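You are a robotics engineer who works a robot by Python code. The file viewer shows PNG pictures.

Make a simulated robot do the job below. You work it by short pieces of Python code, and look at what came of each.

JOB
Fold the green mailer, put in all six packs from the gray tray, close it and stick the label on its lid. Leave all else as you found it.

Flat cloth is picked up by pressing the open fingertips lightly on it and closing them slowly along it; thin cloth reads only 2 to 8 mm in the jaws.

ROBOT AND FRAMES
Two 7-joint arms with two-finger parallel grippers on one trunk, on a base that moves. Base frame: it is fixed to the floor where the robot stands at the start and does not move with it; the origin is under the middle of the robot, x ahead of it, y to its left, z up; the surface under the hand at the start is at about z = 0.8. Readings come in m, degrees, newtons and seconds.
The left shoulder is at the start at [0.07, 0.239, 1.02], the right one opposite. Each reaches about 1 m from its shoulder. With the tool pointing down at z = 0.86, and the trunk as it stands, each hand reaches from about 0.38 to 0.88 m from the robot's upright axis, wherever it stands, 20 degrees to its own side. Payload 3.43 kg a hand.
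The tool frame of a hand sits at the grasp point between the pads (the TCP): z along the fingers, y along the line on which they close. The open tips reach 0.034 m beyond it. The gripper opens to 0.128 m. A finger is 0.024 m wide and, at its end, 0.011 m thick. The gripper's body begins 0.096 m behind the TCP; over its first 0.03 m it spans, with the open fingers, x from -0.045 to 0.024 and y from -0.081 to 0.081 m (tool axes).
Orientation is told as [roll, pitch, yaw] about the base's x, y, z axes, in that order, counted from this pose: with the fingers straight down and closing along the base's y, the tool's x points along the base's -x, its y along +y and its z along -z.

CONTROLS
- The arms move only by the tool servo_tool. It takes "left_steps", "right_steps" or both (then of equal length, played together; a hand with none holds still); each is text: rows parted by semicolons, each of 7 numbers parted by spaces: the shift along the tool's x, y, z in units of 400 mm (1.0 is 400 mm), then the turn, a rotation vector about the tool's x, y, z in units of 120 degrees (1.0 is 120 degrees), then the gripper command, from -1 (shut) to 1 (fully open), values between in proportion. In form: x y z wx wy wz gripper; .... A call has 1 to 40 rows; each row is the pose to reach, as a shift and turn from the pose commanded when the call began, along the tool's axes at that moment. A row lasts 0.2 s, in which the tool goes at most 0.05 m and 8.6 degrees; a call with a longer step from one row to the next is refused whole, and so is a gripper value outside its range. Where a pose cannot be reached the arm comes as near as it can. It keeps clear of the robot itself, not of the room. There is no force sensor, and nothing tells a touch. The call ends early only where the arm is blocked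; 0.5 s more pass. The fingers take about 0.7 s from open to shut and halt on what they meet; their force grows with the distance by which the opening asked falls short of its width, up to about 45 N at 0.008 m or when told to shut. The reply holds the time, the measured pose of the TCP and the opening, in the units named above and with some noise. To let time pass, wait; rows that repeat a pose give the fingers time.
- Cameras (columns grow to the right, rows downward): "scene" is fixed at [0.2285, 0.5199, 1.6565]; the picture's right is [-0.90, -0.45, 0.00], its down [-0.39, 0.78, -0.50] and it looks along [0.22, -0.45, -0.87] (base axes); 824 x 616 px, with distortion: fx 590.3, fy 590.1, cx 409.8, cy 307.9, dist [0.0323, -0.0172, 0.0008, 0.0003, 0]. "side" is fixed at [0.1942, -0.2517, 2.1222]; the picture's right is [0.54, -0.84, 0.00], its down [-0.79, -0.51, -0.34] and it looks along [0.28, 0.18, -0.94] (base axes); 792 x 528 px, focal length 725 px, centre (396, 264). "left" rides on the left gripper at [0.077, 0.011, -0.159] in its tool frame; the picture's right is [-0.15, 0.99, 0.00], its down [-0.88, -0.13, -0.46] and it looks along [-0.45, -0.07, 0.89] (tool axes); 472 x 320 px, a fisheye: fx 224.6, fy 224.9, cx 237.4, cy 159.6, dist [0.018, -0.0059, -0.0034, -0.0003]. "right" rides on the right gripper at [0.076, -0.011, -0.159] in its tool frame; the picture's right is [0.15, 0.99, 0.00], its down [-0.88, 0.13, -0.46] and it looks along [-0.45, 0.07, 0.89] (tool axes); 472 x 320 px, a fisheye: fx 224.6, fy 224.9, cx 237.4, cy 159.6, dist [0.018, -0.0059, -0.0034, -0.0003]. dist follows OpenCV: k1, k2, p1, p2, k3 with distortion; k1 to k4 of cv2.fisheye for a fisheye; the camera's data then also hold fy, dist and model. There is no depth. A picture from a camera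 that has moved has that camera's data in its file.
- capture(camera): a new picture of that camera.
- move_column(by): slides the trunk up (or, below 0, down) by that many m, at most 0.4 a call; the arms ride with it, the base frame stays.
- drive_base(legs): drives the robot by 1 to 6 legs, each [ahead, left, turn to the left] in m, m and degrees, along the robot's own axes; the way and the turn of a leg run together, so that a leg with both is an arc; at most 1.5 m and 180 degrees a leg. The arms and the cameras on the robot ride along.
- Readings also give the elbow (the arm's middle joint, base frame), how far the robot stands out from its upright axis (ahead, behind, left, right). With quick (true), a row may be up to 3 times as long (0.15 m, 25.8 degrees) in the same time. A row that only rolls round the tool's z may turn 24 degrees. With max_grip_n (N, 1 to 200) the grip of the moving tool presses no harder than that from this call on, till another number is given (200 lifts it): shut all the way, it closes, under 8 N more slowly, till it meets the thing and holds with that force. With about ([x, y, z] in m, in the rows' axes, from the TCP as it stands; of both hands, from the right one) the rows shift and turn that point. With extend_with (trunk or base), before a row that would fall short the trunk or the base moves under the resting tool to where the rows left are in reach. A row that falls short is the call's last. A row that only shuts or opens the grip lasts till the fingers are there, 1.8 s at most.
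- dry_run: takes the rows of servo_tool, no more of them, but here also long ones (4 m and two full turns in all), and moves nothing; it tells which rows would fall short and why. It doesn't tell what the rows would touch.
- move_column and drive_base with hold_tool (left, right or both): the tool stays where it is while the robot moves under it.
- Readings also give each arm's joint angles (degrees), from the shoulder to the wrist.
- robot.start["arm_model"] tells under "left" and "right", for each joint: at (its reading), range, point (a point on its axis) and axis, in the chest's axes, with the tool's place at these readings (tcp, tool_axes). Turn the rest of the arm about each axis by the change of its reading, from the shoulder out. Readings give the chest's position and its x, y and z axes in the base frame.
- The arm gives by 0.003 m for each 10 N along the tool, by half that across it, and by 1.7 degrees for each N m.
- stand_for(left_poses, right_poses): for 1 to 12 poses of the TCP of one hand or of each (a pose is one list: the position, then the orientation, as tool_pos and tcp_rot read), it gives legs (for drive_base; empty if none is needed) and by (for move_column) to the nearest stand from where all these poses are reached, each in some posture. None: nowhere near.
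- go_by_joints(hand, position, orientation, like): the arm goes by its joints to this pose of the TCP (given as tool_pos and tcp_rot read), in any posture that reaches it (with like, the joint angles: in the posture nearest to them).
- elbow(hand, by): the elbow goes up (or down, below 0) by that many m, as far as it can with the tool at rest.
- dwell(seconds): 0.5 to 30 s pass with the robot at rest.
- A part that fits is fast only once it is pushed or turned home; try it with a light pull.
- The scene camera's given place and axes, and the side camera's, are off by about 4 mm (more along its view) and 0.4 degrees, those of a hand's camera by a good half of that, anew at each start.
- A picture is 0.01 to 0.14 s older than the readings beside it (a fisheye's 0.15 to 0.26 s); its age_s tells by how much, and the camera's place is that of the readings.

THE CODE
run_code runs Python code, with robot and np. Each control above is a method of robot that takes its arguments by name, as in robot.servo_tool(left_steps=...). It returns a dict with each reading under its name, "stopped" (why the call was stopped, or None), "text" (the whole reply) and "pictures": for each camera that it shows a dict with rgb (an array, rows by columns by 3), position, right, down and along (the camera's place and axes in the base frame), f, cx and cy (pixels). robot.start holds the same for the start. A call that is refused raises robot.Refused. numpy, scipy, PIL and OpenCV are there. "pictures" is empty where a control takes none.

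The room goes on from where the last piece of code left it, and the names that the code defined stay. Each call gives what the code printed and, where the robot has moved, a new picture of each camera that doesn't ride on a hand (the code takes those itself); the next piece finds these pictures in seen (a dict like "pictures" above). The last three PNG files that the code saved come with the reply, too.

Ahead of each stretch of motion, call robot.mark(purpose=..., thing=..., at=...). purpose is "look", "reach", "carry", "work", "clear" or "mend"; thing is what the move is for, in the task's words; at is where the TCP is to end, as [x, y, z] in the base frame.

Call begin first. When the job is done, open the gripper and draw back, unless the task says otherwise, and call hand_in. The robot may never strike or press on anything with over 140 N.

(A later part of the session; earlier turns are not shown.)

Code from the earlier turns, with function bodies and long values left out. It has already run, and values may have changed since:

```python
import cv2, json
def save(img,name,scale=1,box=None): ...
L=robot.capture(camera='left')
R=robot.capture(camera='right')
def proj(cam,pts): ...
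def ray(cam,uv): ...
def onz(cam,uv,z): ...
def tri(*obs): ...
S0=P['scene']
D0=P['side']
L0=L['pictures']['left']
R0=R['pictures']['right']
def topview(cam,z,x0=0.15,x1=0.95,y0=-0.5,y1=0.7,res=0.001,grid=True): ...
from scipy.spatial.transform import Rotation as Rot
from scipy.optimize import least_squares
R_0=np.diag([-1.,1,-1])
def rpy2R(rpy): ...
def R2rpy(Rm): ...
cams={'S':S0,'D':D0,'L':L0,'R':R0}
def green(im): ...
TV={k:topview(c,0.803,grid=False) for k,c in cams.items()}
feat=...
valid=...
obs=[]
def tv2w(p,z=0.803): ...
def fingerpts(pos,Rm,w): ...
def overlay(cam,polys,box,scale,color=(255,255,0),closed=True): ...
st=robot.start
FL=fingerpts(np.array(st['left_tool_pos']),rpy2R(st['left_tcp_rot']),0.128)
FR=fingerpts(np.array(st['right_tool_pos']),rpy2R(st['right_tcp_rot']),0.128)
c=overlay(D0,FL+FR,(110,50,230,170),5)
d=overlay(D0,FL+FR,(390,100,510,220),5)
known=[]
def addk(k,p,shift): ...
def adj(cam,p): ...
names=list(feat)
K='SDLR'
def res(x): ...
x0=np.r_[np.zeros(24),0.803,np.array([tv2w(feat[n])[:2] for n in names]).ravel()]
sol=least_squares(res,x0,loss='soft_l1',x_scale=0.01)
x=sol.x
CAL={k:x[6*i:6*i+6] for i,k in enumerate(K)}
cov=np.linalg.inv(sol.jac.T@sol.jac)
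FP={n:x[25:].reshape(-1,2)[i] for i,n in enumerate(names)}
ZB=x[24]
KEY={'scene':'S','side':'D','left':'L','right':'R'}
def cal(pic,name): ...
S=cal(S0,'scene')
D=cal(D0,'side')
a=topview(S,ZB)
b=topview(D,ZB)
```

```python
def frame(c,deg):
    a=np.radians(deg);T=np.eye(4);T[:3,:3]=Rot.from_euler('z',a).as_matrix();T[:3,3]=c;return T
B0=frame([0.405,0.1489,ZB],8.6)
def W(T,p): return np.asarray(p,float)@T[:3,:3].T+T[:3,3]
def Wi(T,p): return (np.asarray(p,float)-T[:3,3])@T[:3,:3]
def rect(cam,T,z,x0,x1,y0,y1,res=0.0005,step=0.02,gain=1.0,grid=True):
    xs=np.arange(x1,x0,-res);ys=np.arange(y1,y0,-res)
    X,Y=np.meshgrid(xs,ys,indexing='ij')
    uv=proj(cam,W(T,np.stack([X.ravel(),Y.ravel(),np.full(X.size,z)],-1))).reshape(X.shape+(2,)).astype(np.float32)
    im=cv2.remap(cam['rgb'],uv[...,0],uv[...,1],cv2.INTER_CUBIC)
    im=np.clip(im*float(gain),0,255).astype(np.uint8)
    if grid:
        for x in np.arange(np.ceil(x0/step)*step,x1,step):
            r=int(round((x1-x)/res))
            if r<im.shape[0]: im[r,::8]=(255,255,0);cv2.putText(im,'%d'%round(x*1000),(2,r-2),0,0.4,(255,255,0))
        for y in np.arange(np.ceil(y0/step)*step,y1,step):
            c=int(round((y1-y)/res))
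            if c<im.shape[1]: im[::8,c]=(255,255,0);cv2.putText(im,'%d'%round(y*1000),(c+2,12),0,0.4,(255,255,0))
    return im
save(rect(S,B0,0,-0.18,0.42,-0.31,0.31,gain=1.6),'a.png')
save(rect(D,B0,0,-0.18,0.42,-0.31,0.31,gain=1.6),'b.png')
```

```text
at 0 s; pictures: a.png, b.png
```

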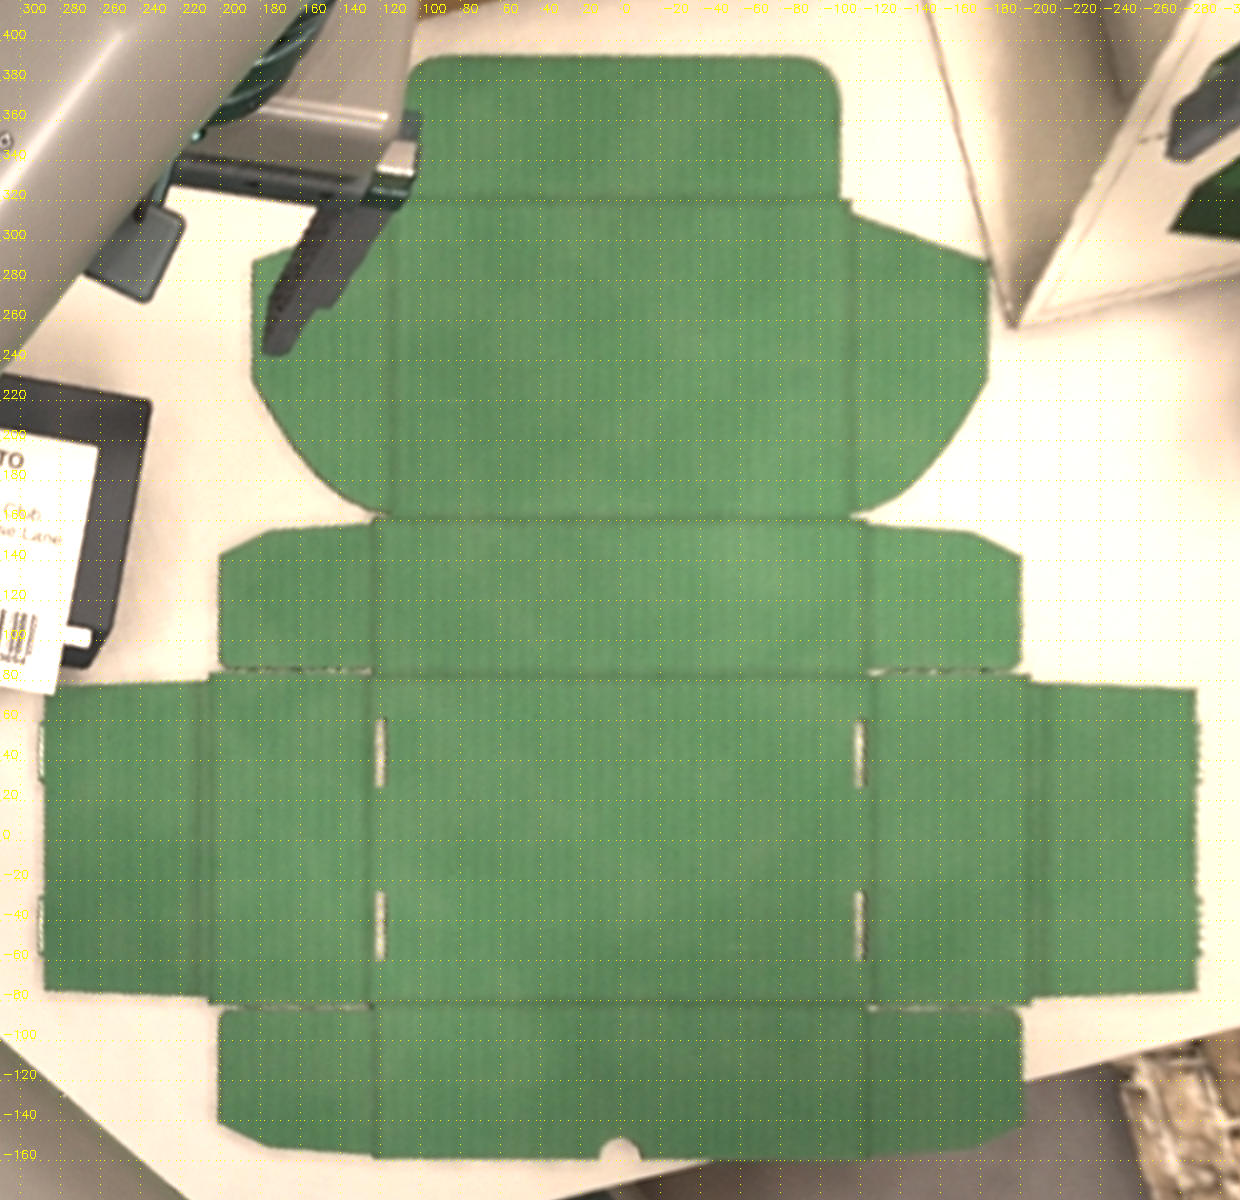

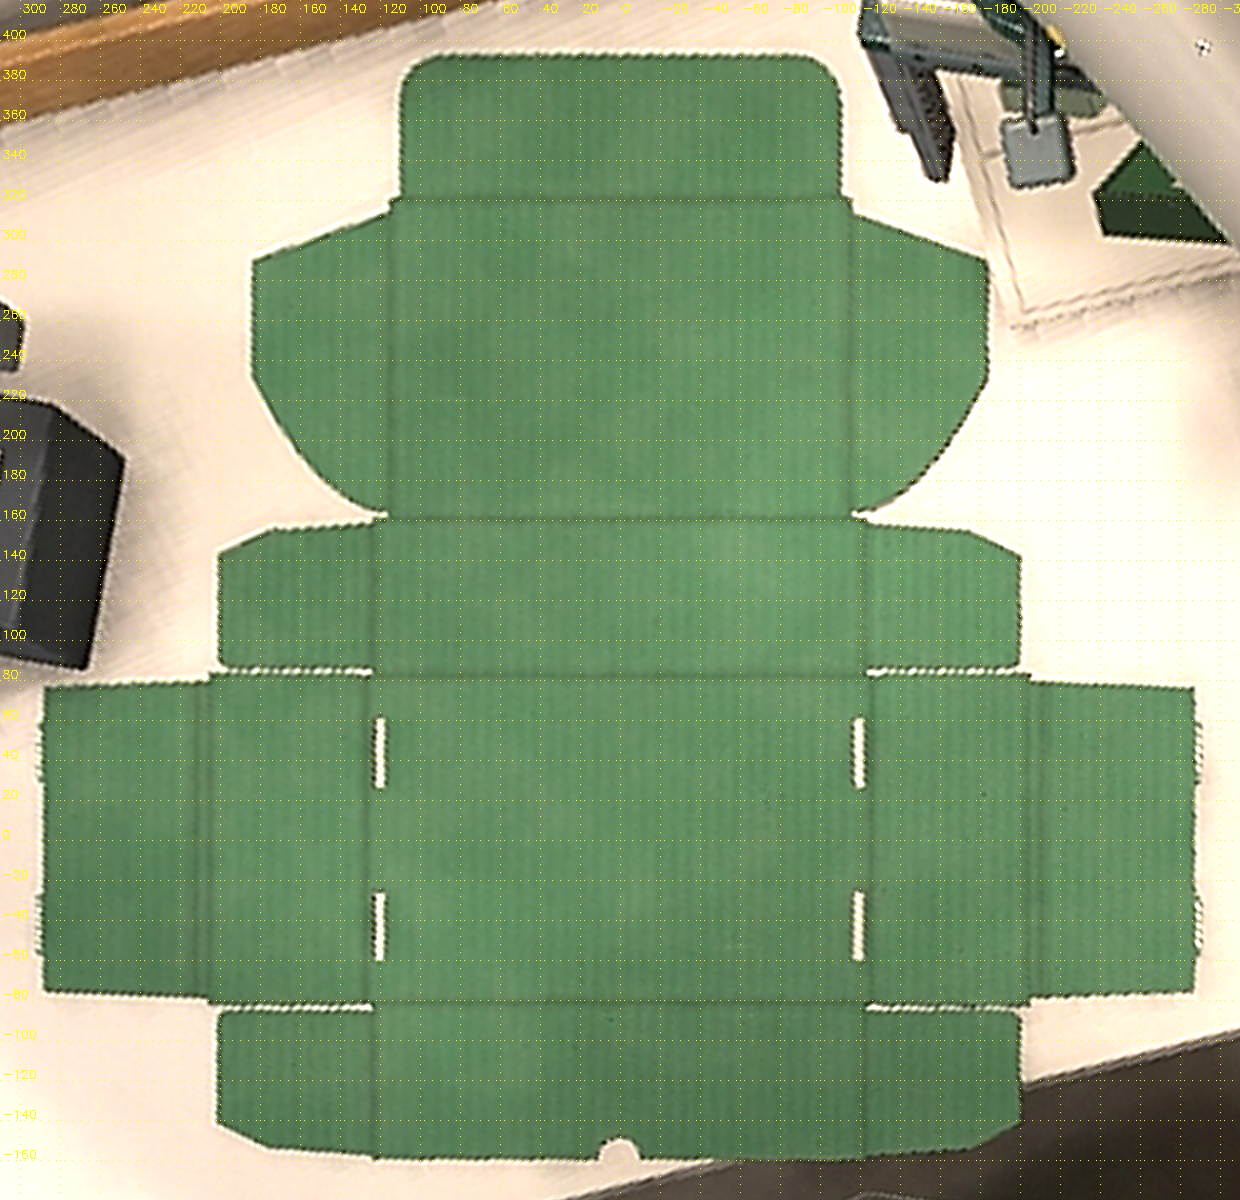

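```python
Lc=cal(L0,'left');Rc=cal(R0,'right')
# finger profile: rectify the plane tool x=+0.012 from hand cameras
def planeview(cam,o,a,b,ra,rb,res=0.0002,step=0.01,gain=1.5,grid=True):
    A=np.arange(ra[0],ra[1],res);Bv=np.arange(rb[1],rb[0],-res)
    Y,X=np.meshgrid(Bv,A,indexing='ij')
    pts=np.array(o)+X.reshape(-1,1)*np.array(a)+Y.reshape(-1,1)*np.array(b)
    uv=proj(cam,pts).reshape(X.shape+(2,)).astype(np.float32)
    im=np.clip(cv2.remap(cam['rgb'],uv[...,0],uv[...,1],cv2.INTER_CUBIC)*float(gain),0,255).astype(np.uint8)
    if grid:
        for x in np.arange(np.ceil(ra[0]/step)*step,ra[1],step):
            c=int(round((x-ra[0])/res))
            if c<im.shape[1]: im[::8,c]=(255,255,0);cv2.putText(im,'%d'%round(x*1000),(c+2,12),0,0.4,(255,255,0))
        for y in np.arange(np.ceil(rb[0]/step)*step,rb[1],step):
            r=int(round((rb[1]-y)/res))
            if r<im.shape[0]: im[r,::8]=(255,255,0);cv2.putText(im,'%d'%round(y*1000),(2,r-2),0,0.4,(255,255,0))
    return im
Rm=rpy2R(st['left_tcp_rot']);p=np.array(st['left_tool_pos'])
a=planeview(Lc,p+Rm[:,0]*0.012,Rm[:,1],-Rm[:,2],(-0.11,0.11),(-0.045,0.1),gain=2)
save(a,'a.png')
# card
for n,(u,v) in {'bl':((316,217),(430,222)),'tl':((184,97),(447,82))}.items(): print(n,tri((S,u),(D,v)))
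cbl=tri((S,(316,217)),(D,(430,222)))[0];ctl=tri((S,(184,97)),(D,(447,82)))[0];cbr=onz(D,(643,256),cbl[2]);print(cbr)
ea=(cbr-cbl)/np.linalg.norm(cbr-cbl);eb=(ctl-cbl);eb-=ea*(eb@ea);print(np.linalg.norm(eb));eb/=np.linalg.norm(eb)
save(np.vstack([planeview(c,cbl,ea,eb,(0,0.44),(0,0.32),res=0.0006,grid=False,gain=1.3) for c in (S,Rc)]),'b.png')
for n,(u,v) in {'lab_nl':((269,567),(121,178)),'lab_nr':((303,510),(150,198)),'lab_fr':((231,468),(189,154)),'disp_fr':((225,446),(207,149))}.items(): print(n,tri((S,u),(D,v)),Wi(B0,tri((S,u),(D,v))[0]))
save(np.hstack([overlay(S,[],(180,430,320,590),5),overlay(D,[],(105,80,245,240),5)]),'c.png')
```

```text
bl (array([ 0.6891, -0.0098,  0.7941]), [0.0019, 0.0019])
tl (array([0.825 , 0.053 , 1.0608]), [0.0, 0.0])
[ 0.854  -0.3954  0.7941]
0.305813573638276
lab_nl (array([0.4208, 0.5219, 0.8681]), [0.001, 0.001]) [0.0714 0.3665 0.0704]
lab_nr (array([0.418 , 0.4472, 0.8709]), [0.0006, 0.0006]) [0.0574 0.2931 0.0731]
lab_fr (array([0.5317, 0.444 , 0.8684]), [0.0007, 0.0007]) [0.1694 0.2728 0.0707]
disp_fr (array([0.559 , 0.423 , 0.8644]), [0.0019, 0.0019]) [0.1933 0.248  0.0666]
at 0 s; pictures: a.png, b.png, c.png
```

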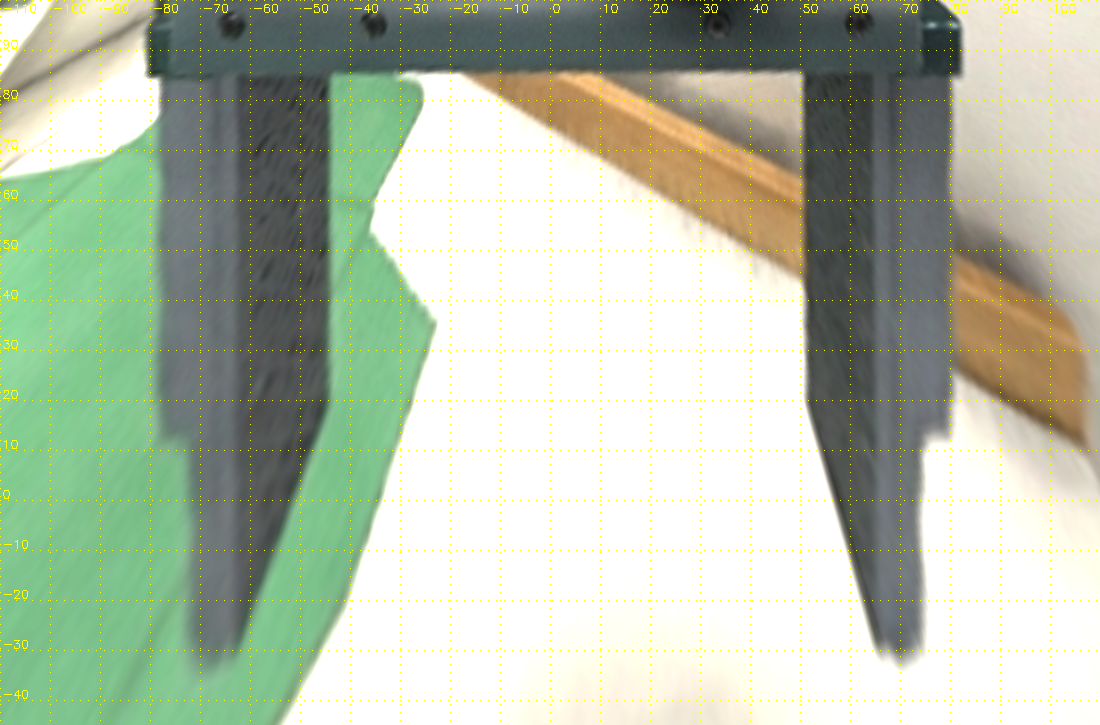

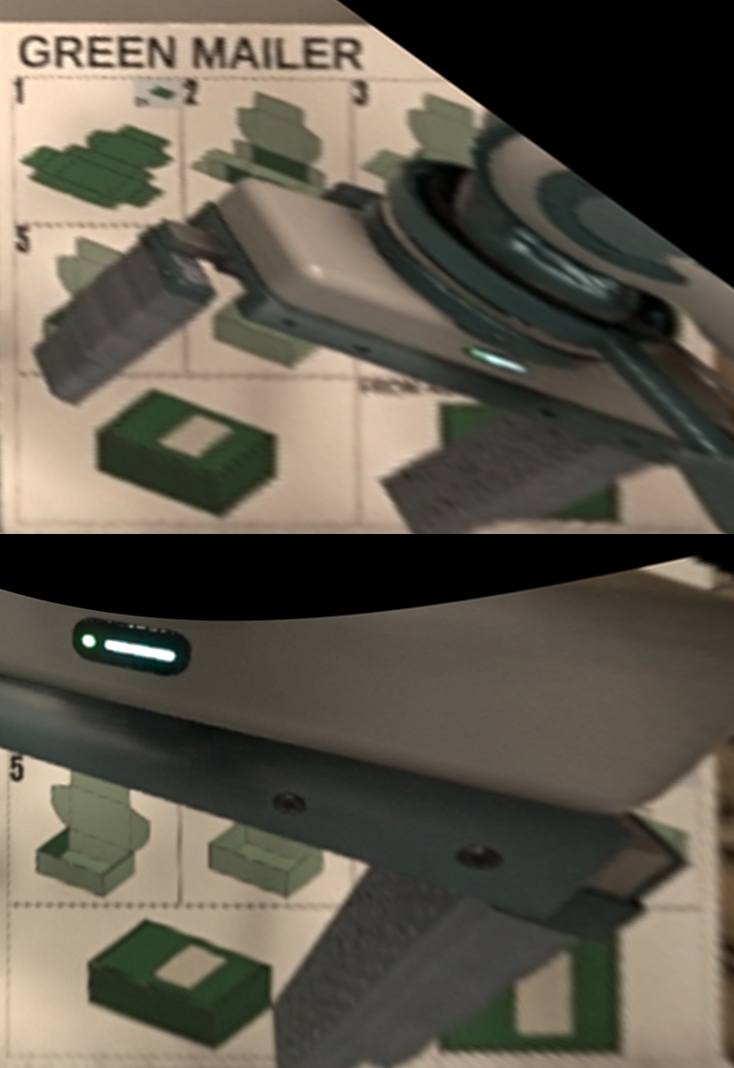

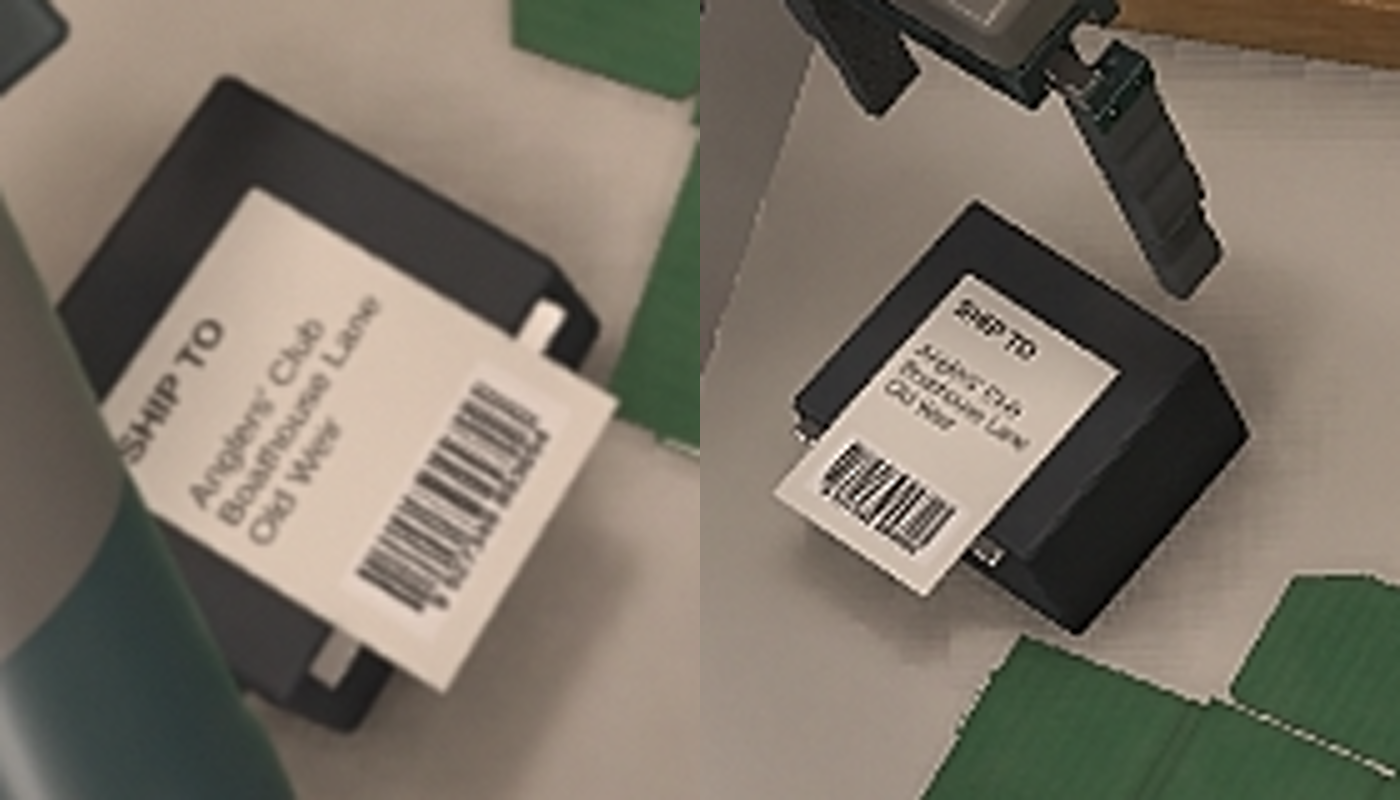

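```python
# table edges
e1=onz(D,(100,357),0.796);e2=onz(D,(443,419),0.796);print(e1,e2,np.degrees(np.arctan2(*(e2-e1)[:2])))
t_=(e2-e1)/np.linalg.norm(e2-e1);nT=np.array([-t_[1],t_[0],0]);print(nT,nT@e1)
def planeof(cam,a,b):
    o,d1=ray(cam,a);_,d2=ray(cam,b);n=np.cross(d1,d2);return n/np.linalg.norm(n),o
for z in (0,0.05,0.1):
    print(z,'baseboard side',nT@onz(D,(60,193),z),nT@onz(D,(60,178),z),'left',nT@onz(Lc,(400,31),z),nT@onz(Lc,(400,35),z))
for z in (0.796,0.81,0.82,0.83,0.84):
    print(z,'rail D',nT@onz(D,(300,107),z),nT@onz(D,(300,87),z),'S',nT@onz(S,(172,280),z),nT@onz(S,(150,280),z),'L',nT@onz(Lc,(280,174),z),nT@onz(Lc,(280,197),z))
save(np.vstack([overlay(D,[],(0,60,330,220),4),overlay(Lc,[],(142,0,472,220),4)]),'a.png')
r=robot.dry_run(left_steps='0 0 0 0 0 0 1');print(r)
```

```text
[0.1301 0.3627 0.796 ] [ 0.3773 -0.2318  0.796 ] 157.415909466811
[0.9233 0.384  0.    ] 0.25940338935660445
0 baseboard side 0.8559972998119428 0.9069397063832659 left 0.8925236121710891 0.9146349930754353
0.05 baseboard side 0.8377644584749823 0.8875064806036568 left 0.8807214165648467 0.9018904430305236
0.1 baseboard side 0.8195316171380216 0.8680732548240475 left 0.8689192209586042 0.8891458929856118
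0.796 rail D 0.8428875682984517 0.8902159454232493 S 0.8546230718353368 0.8917848578052621 L 0.8500267626535992 0.901150443214833
0.81 rail D 0.8348559533010149 0.8816846041666025 S 0.8473485524797707 0.8839029796706256 L 0.8413257421746038 0.8905519309321442
0.82 rail D 0.829119085445703 0.8755907889832835 S 0.842152467225795 0.8782730667173139 L 0.8351107275467501 0.8829815650159382
0.83 rail D 0.8233822175903907 0.8694969737999642 S 0.8369563819718193 0.872643153764002 L 0.8288957129188963 0.875411199099732
0.84 rail D 0.8176453497350787 0.8634031586166451 S 0.8317602967178436 0.8670132408106903 L 0.8226806982910424 0.8678408331835258
{'stopped': None, 'text': 'every row is in reach', 'every row is in reach': '', 'pictures': {}}
at 0 s; pictures: scene, side, a.png
```

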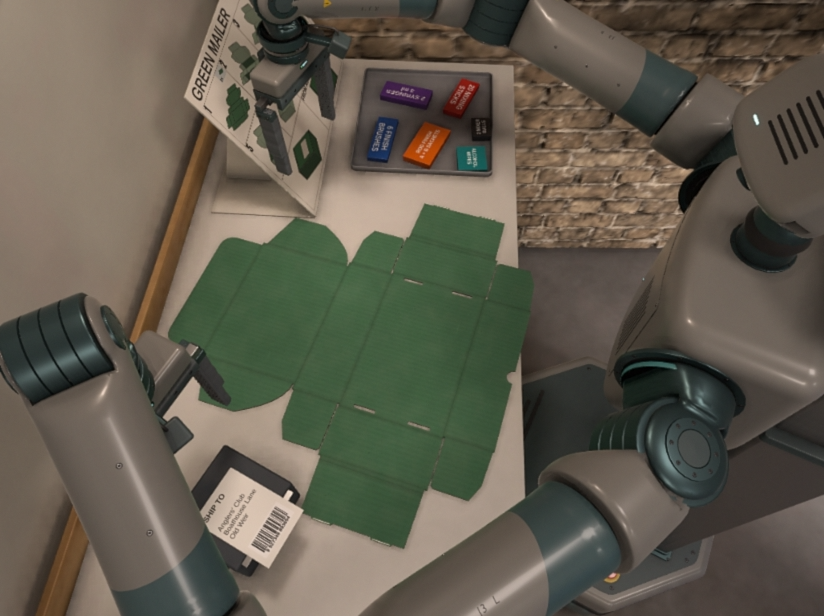

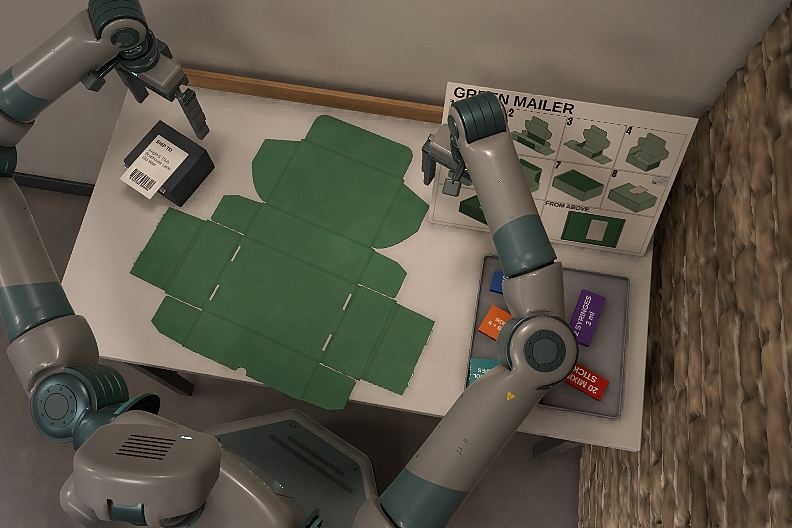

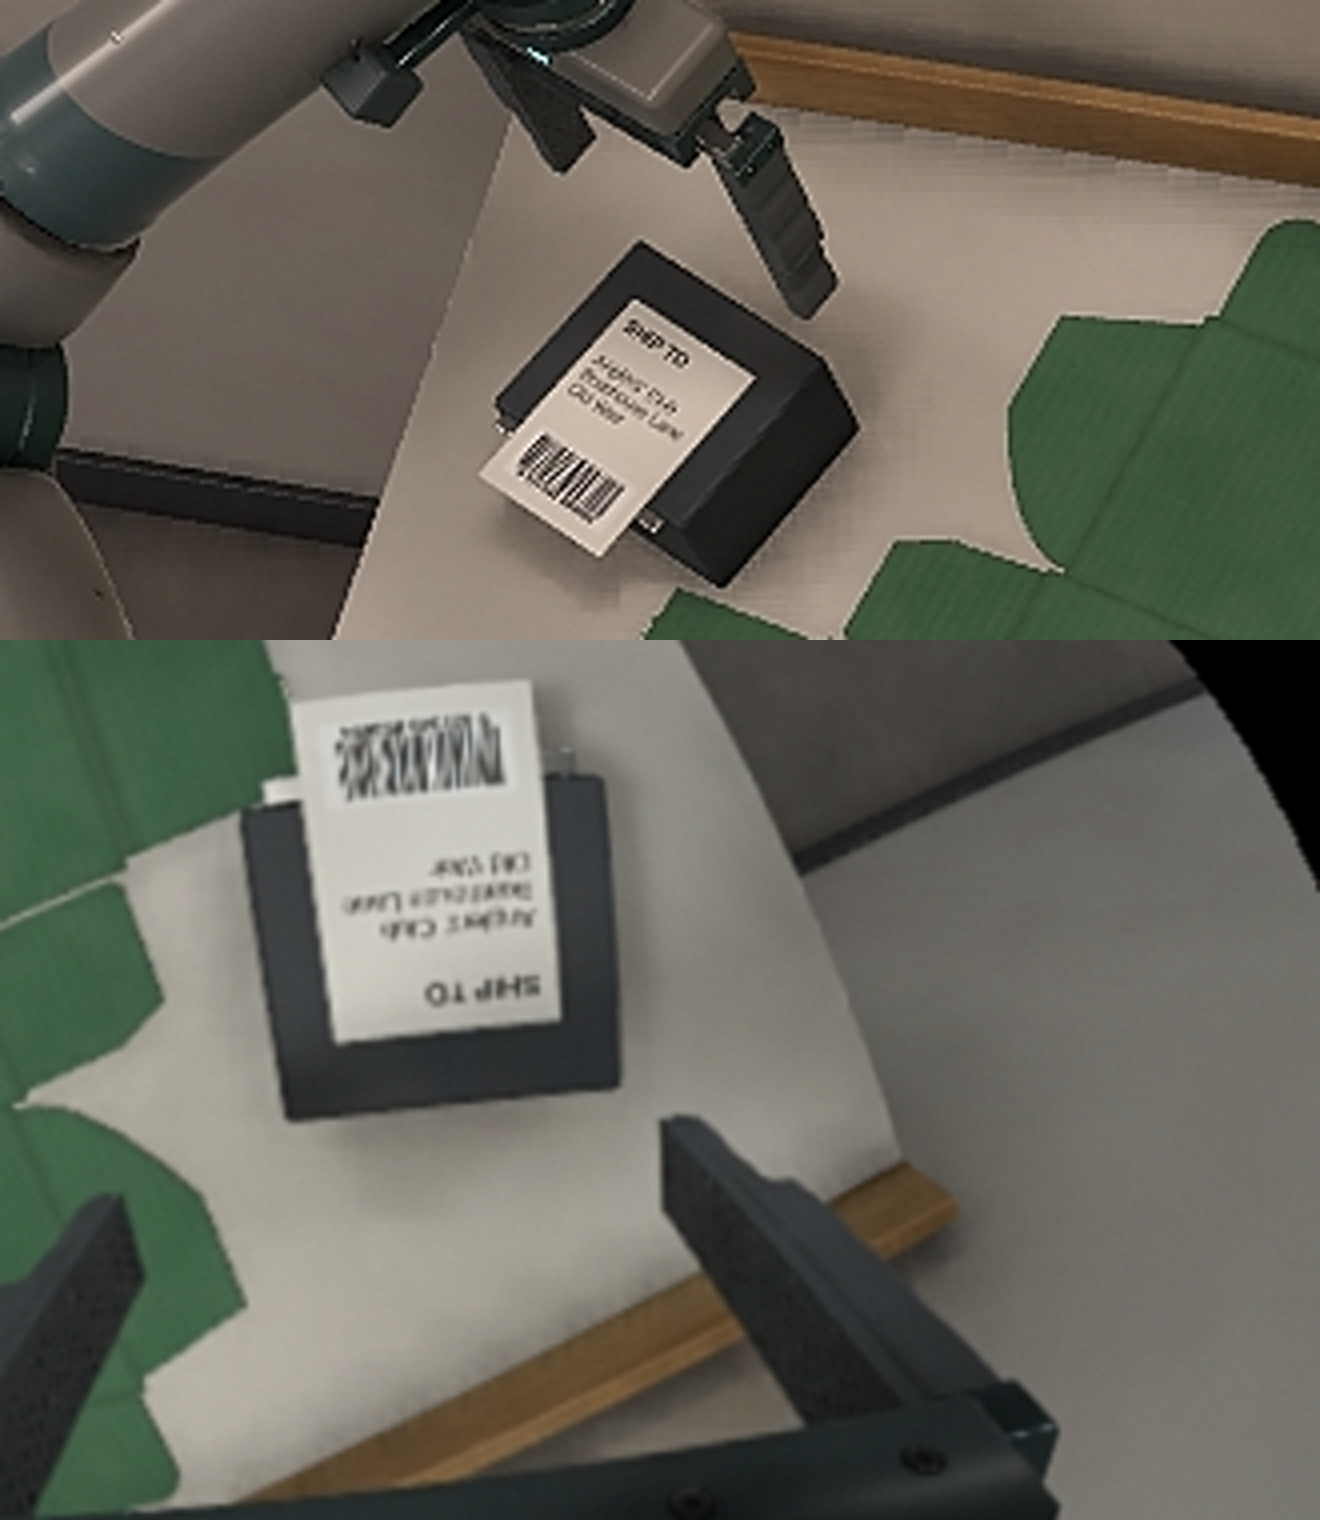

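```python
from scipy.interpolate import PchipInterpolator
AM=robot.start['arm_model']
def fk(h,q):
    m=AM[h];T=np.eye(4);pts=[]
    for i in range(7):
        a=np.array(m['axis'][i]);a/=np.linalg.norm(a);p=np.array(m['point'][i]);pts.append(T[:3,:3]@p+T[:3,3])
        Ri=Rot.from_rotvec(a*np.radians(q[i]-m['at'][i])).as_matrix();Ti=np.eye(4);Ti[:3,:3]=Ri;Ti[:3,3]=p-Ri@p;T=T@Ti
    return T[:3,:3]@np.array(m['tcp'])+T[:3,3],T[:3,:3]@np.array(m['tool_axes']).T,np.array(pts)
ST=dict(robot.start)
def chest(st=None,dz=0):
    st=st or ST;T=np.eye(4);T[:3,:3]=np.array(st['chest axes']).T;T[:3,3]=np.array(st['chest position'])+[0,0,dz];return T
def ik(h,p,Rm,q0,Tc,wq=0.002):
    pc=Wi(Tc,p);Rcc=Tc[:3,:3].T@Rm;rg=np.array(AM[h]['range'])
    def f(q):
        a,b,_=fk(h,q);return np.r_[(a-pc)*100,Rot.from_matrix(b@Rcc.T).as_rotvec()*30,(q-q0)*wq]
    s=least_squares(f,np.clip(q0,rg[:,0]+1.1,rg[:,1]-1.1),bounds=(rg[:,0]+1,rg[:,1]-1),x_scale=50)
    return s.x,np.linalg.norm(s.fun[:6]),W(Tc,fk(h,s.x)[2])
def ori(z,y=None,x=None):
    z=np.array(z,float);z/=np.linalg.norm(z)
    if y is not None: y=np.array(y,float);y-=z*(y@z);y/=np.linalg.norm(y);x=np.cross(y,z)
    else: x=np.array(x,float);x-=z*(x@z);x/=np.linalg.norm(x);y=np.cross(z,x)
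    return np.stack([x,y,z],1)
def rx(a): return Rot.from_euler('x',a,degrees=True).as_matrix()
def ry(a): return Rot.from_euler('y',a,degrees=True).as_matrix()
def rz(a): return Rot.from_euler('z',a,degrees=True).as_matrix()
def pose(T,pt,Rb,tp=(0,0,0.034),w=None):
    "tool point tp is put at pt (frame T); Rb tool axes in frame T"
    Rw=T[:3,:3]@Rb;return (W(T,pt)-Rw@np.array(tp,float),Rw,w)
qL=np.array(ST['left_joint angles']);qR=np.array(ST['right_joint angles'])
for dz in (0.1,0.2,0.27):
    Tc=chest(dz=dz);print('dz',dz)
    for yaw in (90,-90):
        q=qL
        for pt,pit in (((0.328,0,0),0),((0.25,0,0.2),0),((0.082,0,0.26),0),((-0.04,0,0.23),0)):
            p_,R_,_=pose(B0,pt,ry(-pit)@rz(yaw)@R_0);q,e,J=ik('left',p_,R_,q,Tc);print(' L',yaw,pt,np.round(q),round(e,2),J[3])
    for yaw in (90,-90):
        p_,R_,_=pose(B0,(-0.035,-0.1,0),rx(50)@rz(yaw)@R_0);q,e,J=ik('right',p_,R_,qR,Tc);print(' R',yaw,np.round(q),round(e,2),J[3],J[5],R_[:,0])
```

```text
dz 0.1
 L 90 (0.328, 0, 0) [ 83.  27. -86.  71.  84. -89. 142.] 0.0 [0.4628 0.4059 1.0759]
 L 90 (0.25, 0, 0.2) [  98.   32.  -80.   87.   96. -104.  155.] 0.0 [0.4452 0.439  1.1803]
 L 90 (0.082, 0, 0.26) [ 128.   37. -106.  115.  121.  -86.  171.] 0.0 [0.3576 0.4737 1.3373]
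 L 90 (-0.04, 0, 0.23) [ 155.   27. -132.  136.  135.  -56.  171.] 0.0 [0.2551 0.4141 1.4669]
 L -90 (0.328, 0, 0) [ 85.  27. -89.  71.  86. -87. -38.] 0.0 [0.4638 0.4064 1.0875]
 L -90 (0.25, 0, 0.2) [ 101.   32.  -84.   87.   98. -102.  -25.] 0.0 [0.442  0.4406 1.1938]
 L -90 (0.082, 0, 0.26) [ 109.   38.  -81.  115.  113. -102.   -1.] 0.0 [0.4044 0.4786 1.2447]
 L -90 (-0.04, 0, 0.23) [112.  38. -80. 136. 119. -93.  19.] 0.0 [0.3986 0.4775 1.2614]
 R 90 [  96.   34. -127.  131. -117.   12. -171.] 0.0 [ 0.4404 -0.4526  1.1389] [ 0.4162 -0.1597  0.9714] [ 0.0961 -0.6356 -0.766 ]
 R -90 [  40.   35.  -56.  131. -104.   67.  -22.] 0.0 [ 0.3179 -0.4598  0.8501] [ 0.4164 -0.1597  0.9713] [-0.0961  0.6356  0.766 ]
dz 0.2
 L 90 (0.328, 0, 0) [ 75.  25. -85.  66.  78. -83. 140.] 0.0 [0.4573 0.3924 1.1175]
 L 90 (0.25, 0, 0.2) [ 89.  33. -81.  91.  89. -99. 156.] 0.0 [0.4448 0.4486 1.2177]
 L 90 (0.082, 0, 0.26) [ 131.   33. -125.  121.  116.  -66.  171.] 0.0 [0.3635 0.4506 1.4524]
 L 90 (-0.04, 0, 0.23) [ 151.   14. -146.  140.  128.  -34.  171.] 1.15 [0.2969 0.3289 1.5739]
 L -90 (0.328, 0, 0) [ 78.  25. -93.  66.  83. -79. -40.] 0.0 [0.4618 0.3928 1.1371]
 L -90 (0.25, 0, 0.2) [ 93.  34. -88.  91.  93. -94. -24.] 0.0 [0.4428 0.4508 1.2442]
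 L -90 (0.082, 0, 0.26) [101.  40. -85. 121. 103. -95.   1.] 0.0 [0.4128 0.489  1.2886]
 L -90 (-0.04, 0, 0.23) [101.  38. -86. 142. 104. -90.  23.] 0.0 [0.4214 0.4763 1.2898]
 R 90 [  83.   32. -127.  122. -128.   10. -171.] 0.0 [ 0.4398 -0.4436  1.1536] [ 0.4162 -0.1597  0.9714] [ 0.0961 -0.6356 -0.766 ]
 R -90 [  30.   35.  -58.  122. -108.   61.  -35.] 0.0 [ 0.2686 -0.4579  0.9104] [ 0.4164 -0.1597  0.9713] [-0.0961  0.6356  0.766 ]
dz 0.27
 L 90 (0.328, 0, 0) [ 70.  22. -86.  59.  76. -77. 137.] 0.0 [0.4526 0.3736 1.1506]
 L 90 (0.25, 0, 0.2) [ 83.  33. -82.  91.  84. -94. 156.] 0.0 [0.4416 0.4501 1.2483]
 L 90 (0.082, 0, 0.26) [ 133.   25. -140.  124.  113.  -48.  171.] 0.0 [0.379  0.4002 1.5415]
 L 90 (-0.04, 0, 0.23) [ 139.   15. -146.  136.  122.  -35.  171.] 4.8 [0.3622 0.3353 1.5898]
 L -90 (0.328, 0, 0) [ 73.  22. -94.  59.  82. -73. -43.] 0.0 [0.4592 0.3736 1.1705]
 L -90 (0.25, 0, 0.2) [ 88.  34. -91.  91.  89. -88. -24.] 0.0 [0.4429 0.4516 1.2794]
 L -90 (0.082, 0, 0.26) [ 94.  40. -89. 124.  95. -91.   2.] 0.0 [0.4164 0.4919 1.3169]
 L -90 (-0.04, 0, 0.23) [ 92.  37. -91. 143.  92. -89.  24.] 0.33 [0.4291 0.4744 1.3049]
 R 90 [  76.   30. -129.  114. -134.    6. -171.] 0.0 [ 0.4356 -0.4291  1.175 ] [ 0.4162 -0.1597  0.9714] [ 0.0961 -0.6356 -0.766 ]
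 R -90 [  26.   34.  -61.  114. -109.   56.  -44.] 0.0 [ 0.2479 -0.453   0.9648] [ 0.4164 -0.1597  0.9712] [-0.0961  0.6356  0.766 ]
at 0 s; pictures: none, as the robot has not moved
```

```python
from scipy.spatial import cKDTree
def Hm(Rm=np.eye(3),t=(0,0,0)):
    T=np.eye(4);T[:3,:3]=Rm;T[:3,3]=t;return T
def blank(a):
    "panels (box frame, m) from fold angles in degrees"
    g=lambda k:a.get(k,0.);out={}
    def put(n,T,pl): out[n]=W(T,np.array([[u/1000,v/1000,0] for u,v in pl]))
    put('base',np.eye(4),[(-81,-125.5),(82,-125.5),(82,125.5),(-81,125.5)])
    Tf=Hm(ry(g('front')),(-0.081,0,0));put('front',Tf,[(0,-123.5),(-78,-123.5),(-78,123.5),(0,123.5)])
    Tb=Hm(ry(-g('back')),(0.082,0,0));put('back',Tb,[(0,-123.5),(79,-123.5),(79,123.5),(0,123.5)])
    Tl=Tb@Hm(ry(-g('lid')),(0.079,0,0));put('lid',Tl,[(0,-115.5),(159,-115.5),(159,115.5),(0,115.5)])
    Tt=Tl@Hm(ry(-g('tuck')),(0.159,0,0));put('tuck',Tt,[(0,-110),(52,-110),(66,-104),(72,-90),(72,90),(66,104),(52,110),(0,110)])
    for s,n in((1,'L'),(-1,'R')):
        put('fe'+n,Tf@Hm(rx(s*g('fe'+n)),(0,s*0.1235,0)),[(u,s*v) for u,v in[(-4,0),(-4,77),(-60,77),(-72,52),(-76,0)]])
        put('be'+n,Tb@Hm(rx(s*g('be'+n)),(0,s*0.1235,0)),[(u,s*v) for u,v in[(4,0),(4,77),(60,77),(72,52),(76,0)]])
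        put('fl'+n,Tl@Hm(rx(s*g('fl'+n)),(0,s*0.1155,0)),[(u,s*v) for u,v in[(2,0),(4,10),(10,23),(24,38),(45,54),(70,68.5),(129,68.5),(152,0)]])
        To=Hm(rx(s*g('o'+n)),(0,s*0.1255,0));put('o'+n,To,[(u,s*v) for u,v in[(-82,0),(-82,79.5),(83,79.5),(83,0)]])
        Ts=To@Hm(rx(s*g('s'+n)),(0,s*0.0795,0));put('s'+n,Ts,[(u,s*v) for u,v in[(-79,0),(-79,6.5),(79,6.5),(79,0)]])
        Ti=Ts@Hm(rx(s*g('i'+n)),(0,s*0.0065,0));put('i'+n,Ti,[(u,s*v) for u,v in[(-79,0),(-75,76.5),(76,76.5),(79,0)]])
    return out
def polypts(pl,d=0.004):
    c=pl.mean(0);out=[]
    for i in range(len(pl)):
        a,b=pl[i],pl[(i+1)%len(pl)];n=int(max(np.linalg.norm(a-c),np.linalg.norm(b-c))/d)+1
        for s in np.linspace(0,1,n+1):
            m=int(np.linalg.norm(b-a)*s/d)+2;out.append(c+s*(a+np.linspace(0,1,m)[:,None]*(b-a)-c))
    return np.vstack(out)
def handboxes(h,w):
    s=1 if h=='left' else -1;B={}
    for n,k in(('f+',1),('f-',-1)):
        B[n]=((-.012,.012),tuple(sorted((k*w/2,k*(w/2+.011)))),(-.011,.034));B[n+'u']=((-.012,.012),tuple(sorted((k*w/2,k*(w/2+.017)))),(-.096,-.011))
    B['body']=((-.045,.026),(-.081,.081),(-.165,-.096));B['wrist']=((-.05,.05),(-.05,.05),(-.29,-.165));B['cam']=((.04,.104),(s*.011-.02,s*.011+.02),(-.2,-.148))
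    return B
def handdist(h,ps,pts,skip=()):
    q=(pts-ps[0])@ps[1];best=(9,None)
    for n,b in handboxes(h,ps[2]).items():
        if n in skip: continue
        b=np.array(b);d=np.maximum(b[:,0]-q,q-b[:,1]);v=(np.linalg.norm(np.maximum(d,0),axis=1)+np.minimum(d.max(1),0)).min()
        if v<best[0]: best=(round(float(v),4),n)
    return best
def handpts(h,ps,n=5):
    out=[]
    for b in handboxes(h,ps[2]).values():
        out.append(np.stack(np.meshgrid(*[np.linspace(*r,n) for r in b]),-1).reshape(-1,3))
    return np.vstack(out)@ps[1].T+ps[0]
ZT=0.796
def boxpts(c,deg,sx,sy,z0,z1):
    T=frame([c[0],c[1],0],deg);f=[np.array([(-sx,-sy,z1),(sx,-sy,z1),(sx,sy,z1),(-sx,sy,z1)])]
    for i in range(4): a,b=f[0][i],f[0][(i+1)%4];f.append(np.array([a,b,[b[0],b[1],z0],[a[0],a[1],z0]]))
    return W(T,np.vstack([polypts(p) for p in f]))
ENV={'card':polypts(np.array([cbl,cbr,cbr+ctl-cbl,ctl]),0.006),'disp':boxpts((0.517,0.484),0,0.07,0.065,ZT,0.868),'label':boxpts((0.476,0.484),0,0.058,0.039,0.868,0.87)}
def check(h,path,extra={},other=None,skip=()):
    r={}
    for i,ps in enumerate(path):
        hp=handpts(h,ps);c={'table':(round(float(hp[:,2].min()-ZT),4),''),'wall':(round(float(0.868-(hp@nT).max()),4),'')}
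        for n,pts in {**ENV,**extra}.items(): c[n]=handdist(h,ps,pts,skip if n in extra else ())
        if other is not None: c['other']=handdist(h,ps,handpts('right' if h=='left' else 'left',other[min(i,len(other)-1)],8))
        for n,v in c.items():
            if n not in r or v[0]<r[n][0]: r[n]=(v[0],v[1],i)
    print(h,{k:v for k,v in r.items() if v[0]<0.06})
def bpts(T,a,only=None): return {n:W(T,polypts(p)) for n,p in blank(a).items() if only is None or n in only}
def meas(h,st=None):
    st=st or ST;return (np.array(st[h+'_tool_pos']),rpy2R(st[h+'_tcp_rot']),st[h+'_grip_width'])
CMD={h:(meas(h)[0],meas(h)[1],0.128) for h in('left','right')}
def dense(way,n=60):
    "smooth path through way points (pos,R,w)"
    way=list(way)
    for i in range(1,len(way)):
        if way[i][2] is None: way[i]=(way[i][0],way[i][1],way[i-1][2])
    Ps=np.array([w[0] for w in way]);Q=np.array([Rot.from_matrix(w[1]).as_quat() for w in way]);ws=np.array([w[2] for w in way])
    for i in range(1,len(Q)):
        if Q[i]@Q[i-1]<0: Q[i]*=-1
    d=np.array([max(np.linalg.norm(Ps[i+1]-Ps[i]),0.3*np.linalg.norm(Rot.from_matrix(way[i][1].T@way[i+1][1]).as_rotvec()),abs(ws[i+1]-ws[i])*0.5,1e-4) for i in range(len(way)-1)])
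    s=np.r_[0,np.cumsum(d)];u=np.linspace(0,s[-1],max(400,n))
    F=PchipInterpolator(s,np.c_[Ps,Q,ws])(u);return F
def path(way,v=0.04,w=7.0,n=None,ease=True,vg=0.03):
    F=dense(way);Rs=Rot.from_quat(F[:,3:7]);rel=(Rs[:-1].inv()*Rs[1:]).magnitude()
    c=np.r_[0,np.cumsum(np.maximum.reduce([np.linalg.norm(np.diff(F[:,:3],axis=0),axis=1)/v,np.degrees(rel)/w,np.abs(np.diff(F[:,7]))/vg,np.full(len(rel),1e-9)]))]
    if n is None: n=int(np.ceil(c[-1]+(1.1 if ease and c[-1]>1.5 else 0)));n=max(n,1)
    sp=np.ones(n)
    if ease and n>2: sp[0]=0.55;sp[-1]=0.4
    t=np.cumsum(sp)/sp.sum()*c[-1];G=np.stack([np.interp(t,c,F[:,k]) for k in range(8)],1)
    return [(g[:3],Rot.from_quat(g[3:7]).as_matrix(),g[7]) for g in G]
def rows(h,pth):
    p0,R0_,w=CMD[h];out=[]
    for p_,R_,w_ in pth:
        w=w if w_ is None else w_
        out.append(' '.join('%.5f'%x for x in np.r_[R0_.T@(p_-p0)/0.4,np.degrees(Rot.from_matrix(R0_.T@R_).as_rotvec())/120,np.clip(w/0.064-1,-1,1)]))
    return '; '.join(out)
def pad(a,n): return list(a)+[a[-1]]*(n-len(a))
def args(l,r):
    n=max(len(l or[]),len(r or[]));k={}
    if l: k['left_steps']=rows('left',pad(l,n))
    if r: k['right_steps']=rows('right',pad(r,n))
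    return k
def dry(l=None,r=None): print(robot.dry_run(**args(l,r))['text'])
def status(hs=('left','right')):
    for h in hs:
        m=meas(h);c=CMD[h]
        print(h,'pos',m[0],'err mm(box)',np.round(B0[:3,:3].T@(m[0]-c[0])*1000,1),'rot err',np.round(np.degrees(B0[:3,:3].T@Rot.from_matrix(m[1]@c[1].T).as_rotvec()),2),'w',m[2],'q',np.round(ST[h+'_joint angles']),'elb',ST[h+'_elbow'])
    print('t',ST['t'],'chest',ST['chest position'])
LOG=[]
def go(l=None,r=None,quiet=False,**kw):
    global ST
    res_=robot.servo_tool(**args(l,r),**kw);ST={**ST,**res_}
    for h,pt in(('left',l),('right',r)):
        if pt:
            w=CMD[h][2]
            for x in pt: w=w if x[2] is None else x[2]
            CMD[h]=(pt[-1][0],pt[-1][1],w)
    LOG.append((dict(CMD),{k:v for k,v in res_.items() if k!='pictures'}))
    if res_['stopped']: print('STOPPED',res_['stopped'],res_['text'])
    if not quiet: status()
    return res_
def sync(h): m=meas(h);CMD[h]=(m[0],m[1],CMD[h][2])
def cap(n): return cal(robot.capture(camera=n)['pictures'][n],n)
RLt=ry(1.4)@rz(-90)@R_0;TPfar=(0,0.064,0.034)
RRh=rx(55)@rz(-90)@R_0;TPh=(-0.012,0,0.034)
def plan1():
    lw=[CMD['left'],pose(B0,(0.39,0.03,0.075),ry(1.4)@rz(-82)@R_0,TPfar,0.128),pose(B0,(0.399,0,0.012),RLt,TPfar,0.128)]
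    rw=[CMD['right'],pose(B0,(0.13,-0.16,0.09),rx(22)@rz(-35)@R_0,TPh,0.1),pose(B0,(-0.0375,-0.102,0.012),RRh,TPh,0.054)]
    n=max(len(path(lw)),len(path(rw)));return path(lw,n=n),path(rw,n=n)
l,r=plan1();print(len(l));check('left',l,other=r);check('right',r)
for ang in (120,130,140): check('right',r[-1:],bpts(B0,{'back':ang},('back','beR','flR','lid','tuck')))
```

```text
16
left {'table': (0.0135, '', 15), 'wall': (0.0222, '', 15)}
right {'table': (0.0137, '', 15), 'card': (0.0432, 'f+', 0)}
right {'table': (0.0137, '', 0), 'back': (0.0373, 'f+u', 0), 'lid': (0.0378, 'f+u', 0), 'beR': (0.0277, 'body', 0), 'flR': (0.0087, 'body', 0)}
right {'table': (0.0137, '', 0), 'back': (0.025, 'f+u', 0), 'lid': (0.0231, 'f+u', 0), 'beR': (0.0267, 'f+u', 0), 'flR': (0.0027, 'body', 0)}
right {'table': (0.0137, '', 0), 'back': (0.0158, 'f+u', 0), 'lid': (0.0106, 'f+u', 0), 'beR': (0.0177, 'f+u', 0), 'flR': (-0.008, 'f+u', 0)}
at 0 s; pictures: none, as the robot has not moved
```

```python
def plan1():
    lw=[CMD['left'],pose(B0,(0.385,0.03,0.075),ry(1.4)@rz(-82)@R_0,TPfar,0.128),pose(B0,(0.399,0,0.012),RLt,TPfar,0.128)]
    rw=[CMD['right'],pose(B0,(0.13,-0.16,0.09),rx(22)@rz(-35)@R_0,TPh,0.1),pose(B0,(-0.0375,-0.107,0.012),RRh,TPh,0.054)]
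    n=max(len(path(lw)),len(path(rw)));return path(lw,n=n),path(rw,n=n)
l,r=plan1()
robot.mark(purpose='reach',thing='green mailer',at=list(map(float,l[-1][0])))
ST={**ST,**robot.move_column(by=0.15,hold_tool='both')};print(ST['text'])
sync('left');sync('right')
l,r=plan1();t=robot.dry_run(**args(l,r))['text'];print(t)
if t.startswith('every'):
    go(l,r)
    L1=cap('left');R1=cap('right');save(np.vstack([L1['rgb'],R1['rgb']]),'a.png',2)
```

```text
t: 2.8
left_tool_pos: [0.5491, 0.4595, 1.008]
left_tcp_rot: [-0.2, 0.1, 0.0]
left_grip_width: 0.128
left_joint angles: [95.7, 68.4, -85.1, 103.7, 94.4, -99.3, 35.8]
left_elbow: [0.2567, 0.6258, 1.1912]
right_tool_pos: [0.7114, -0.0561, 0.96]
right_tcp_rot: [-0.1, 0.2, -0.1]
right_grip_width: 0.1281
right_joint angles: [88.8, 14.6, -82.5, 70.9, -93.6, 96.4, -123.9]
right_elbow: [0.492, -0.3145, 1.1625]
trunk travel left (down, up): [-0.65, 0.29]
robot x, y, heading: [0.0014, -0.0029, -0.0]
stands out: [0.766, 0.299, 0.702, 0.392]
chest position: [0.0044, 0.002, 1.1691]
chest axes: [[1.0, 0.0, -0.0042], [0.0, 1.0, -0.0016], [0.0042, 0.0016, 1.0]]
every row is in reach
left pos [0.7362 0.1985 0.8472] err mm(box) [-1.  -0.5  1.9] rot err [0.3 0.  0.1] w 0.128 q [ 83.  26. -90.  67.  86. -86. -40.] elb [0.4676, 0.3957, 1.1209]
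right pos [0.3857 0.0164 0.8404] err mm(box) [-1.4 -0.2  1.3] rot err [ 0.1  -0.23 -0.23] w 0.0541 q [  44.   41.  -69.  129. -103.   50.  -26.] elb [0.3158, -0.4957, 0.9301]
t 7.6 chest [0.0049, 0.0013, 1.1684]
at 8 s; pictures: scene, side, a.png
```

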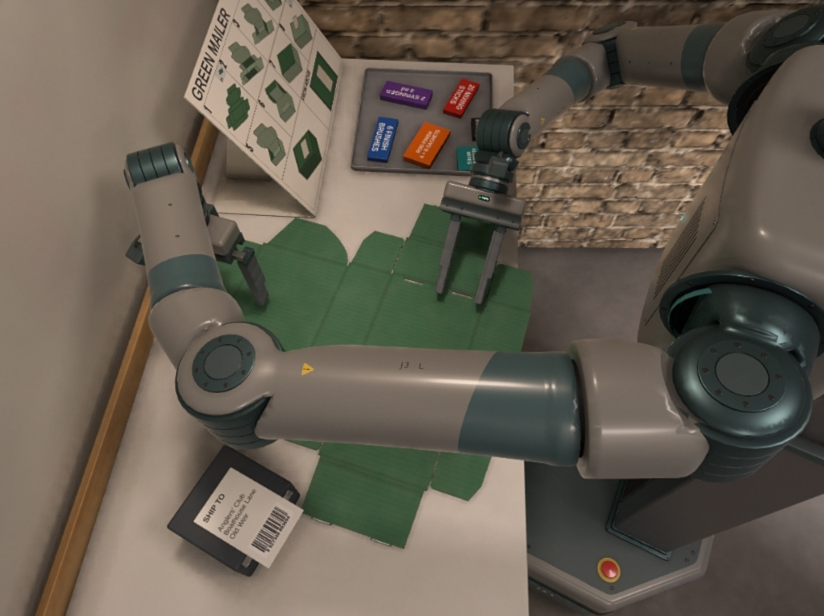

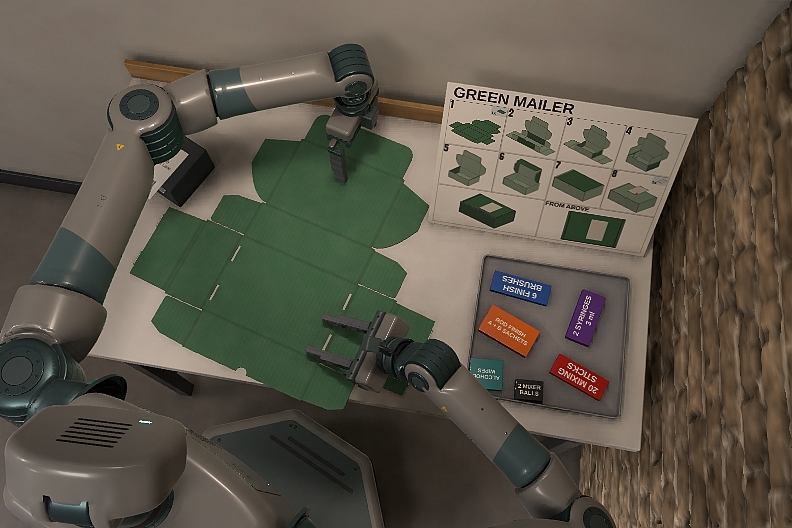

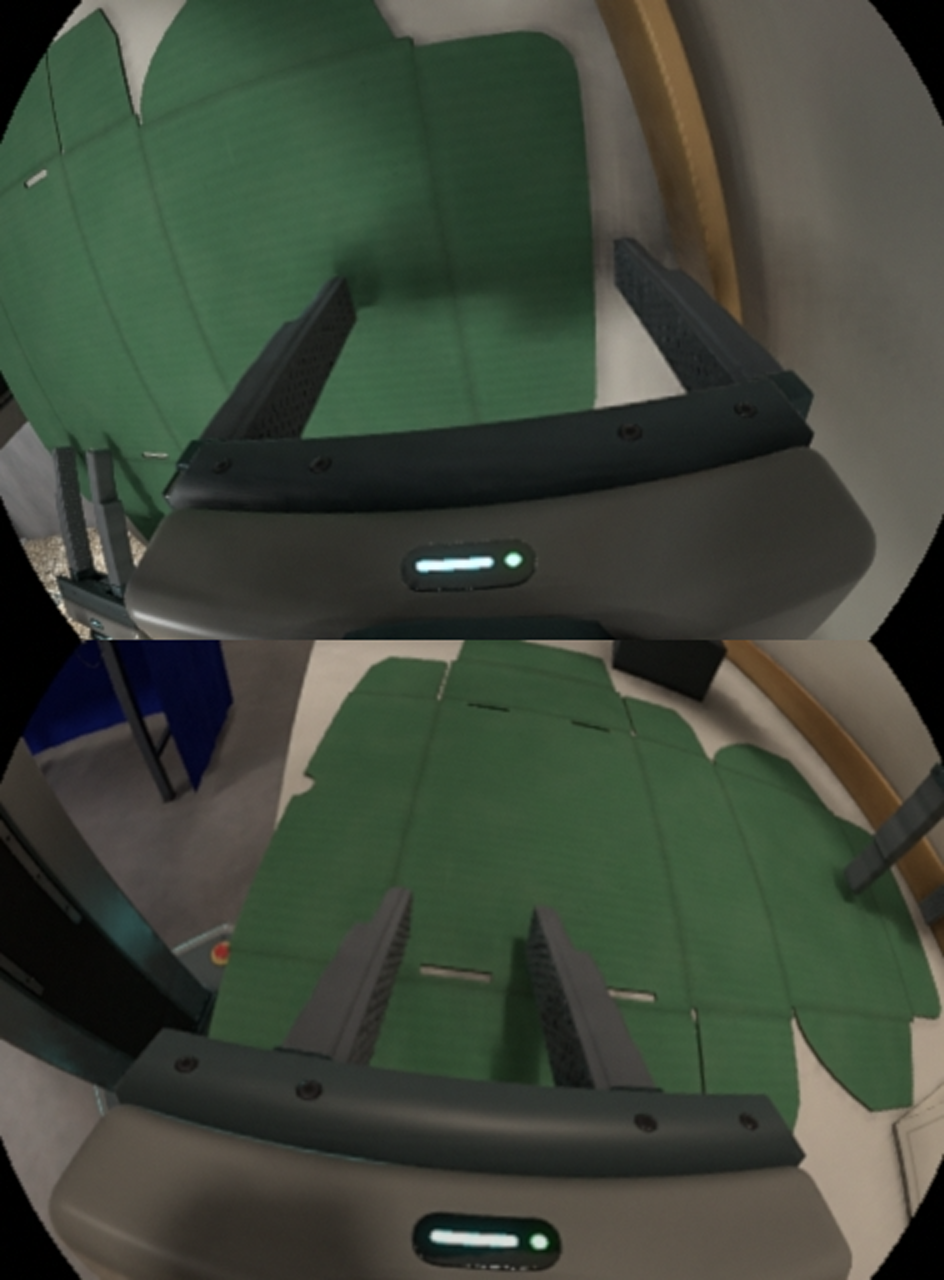

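```python
S1=cal(seen['scene'],'scene');D1=cal(seen['side'],'side')
save(np.vstack([planeview(c,cbl,ea,eb,(0,0.43),(0,0.31),res=0.0004,grid=False,gain=1.3) for c in (S1,D1)]),'a.png')
def densify(pl,n=12): return np.vstack([a+np.linspace(0,1,n,endpoint=False)[:,None]*(b-a) for a,b in zip(pl,np.roll(pl,-1,0))])
def bpolys(T,a,only=None): return [W(T,densify(p)) for n,p in blank(a).items() if only is None or n in only]
def fpolys(): return fingerpts(*meas('left'))+fingerpts(*meas('right'))
save(np.vstack([overlay(c,bpolys(B0,{})+fpolys(),(0,0,472,260),3) for c in (L1,R1)]),'b.png')
```

```text
at 8 s; pictures: a.png, b.png
```

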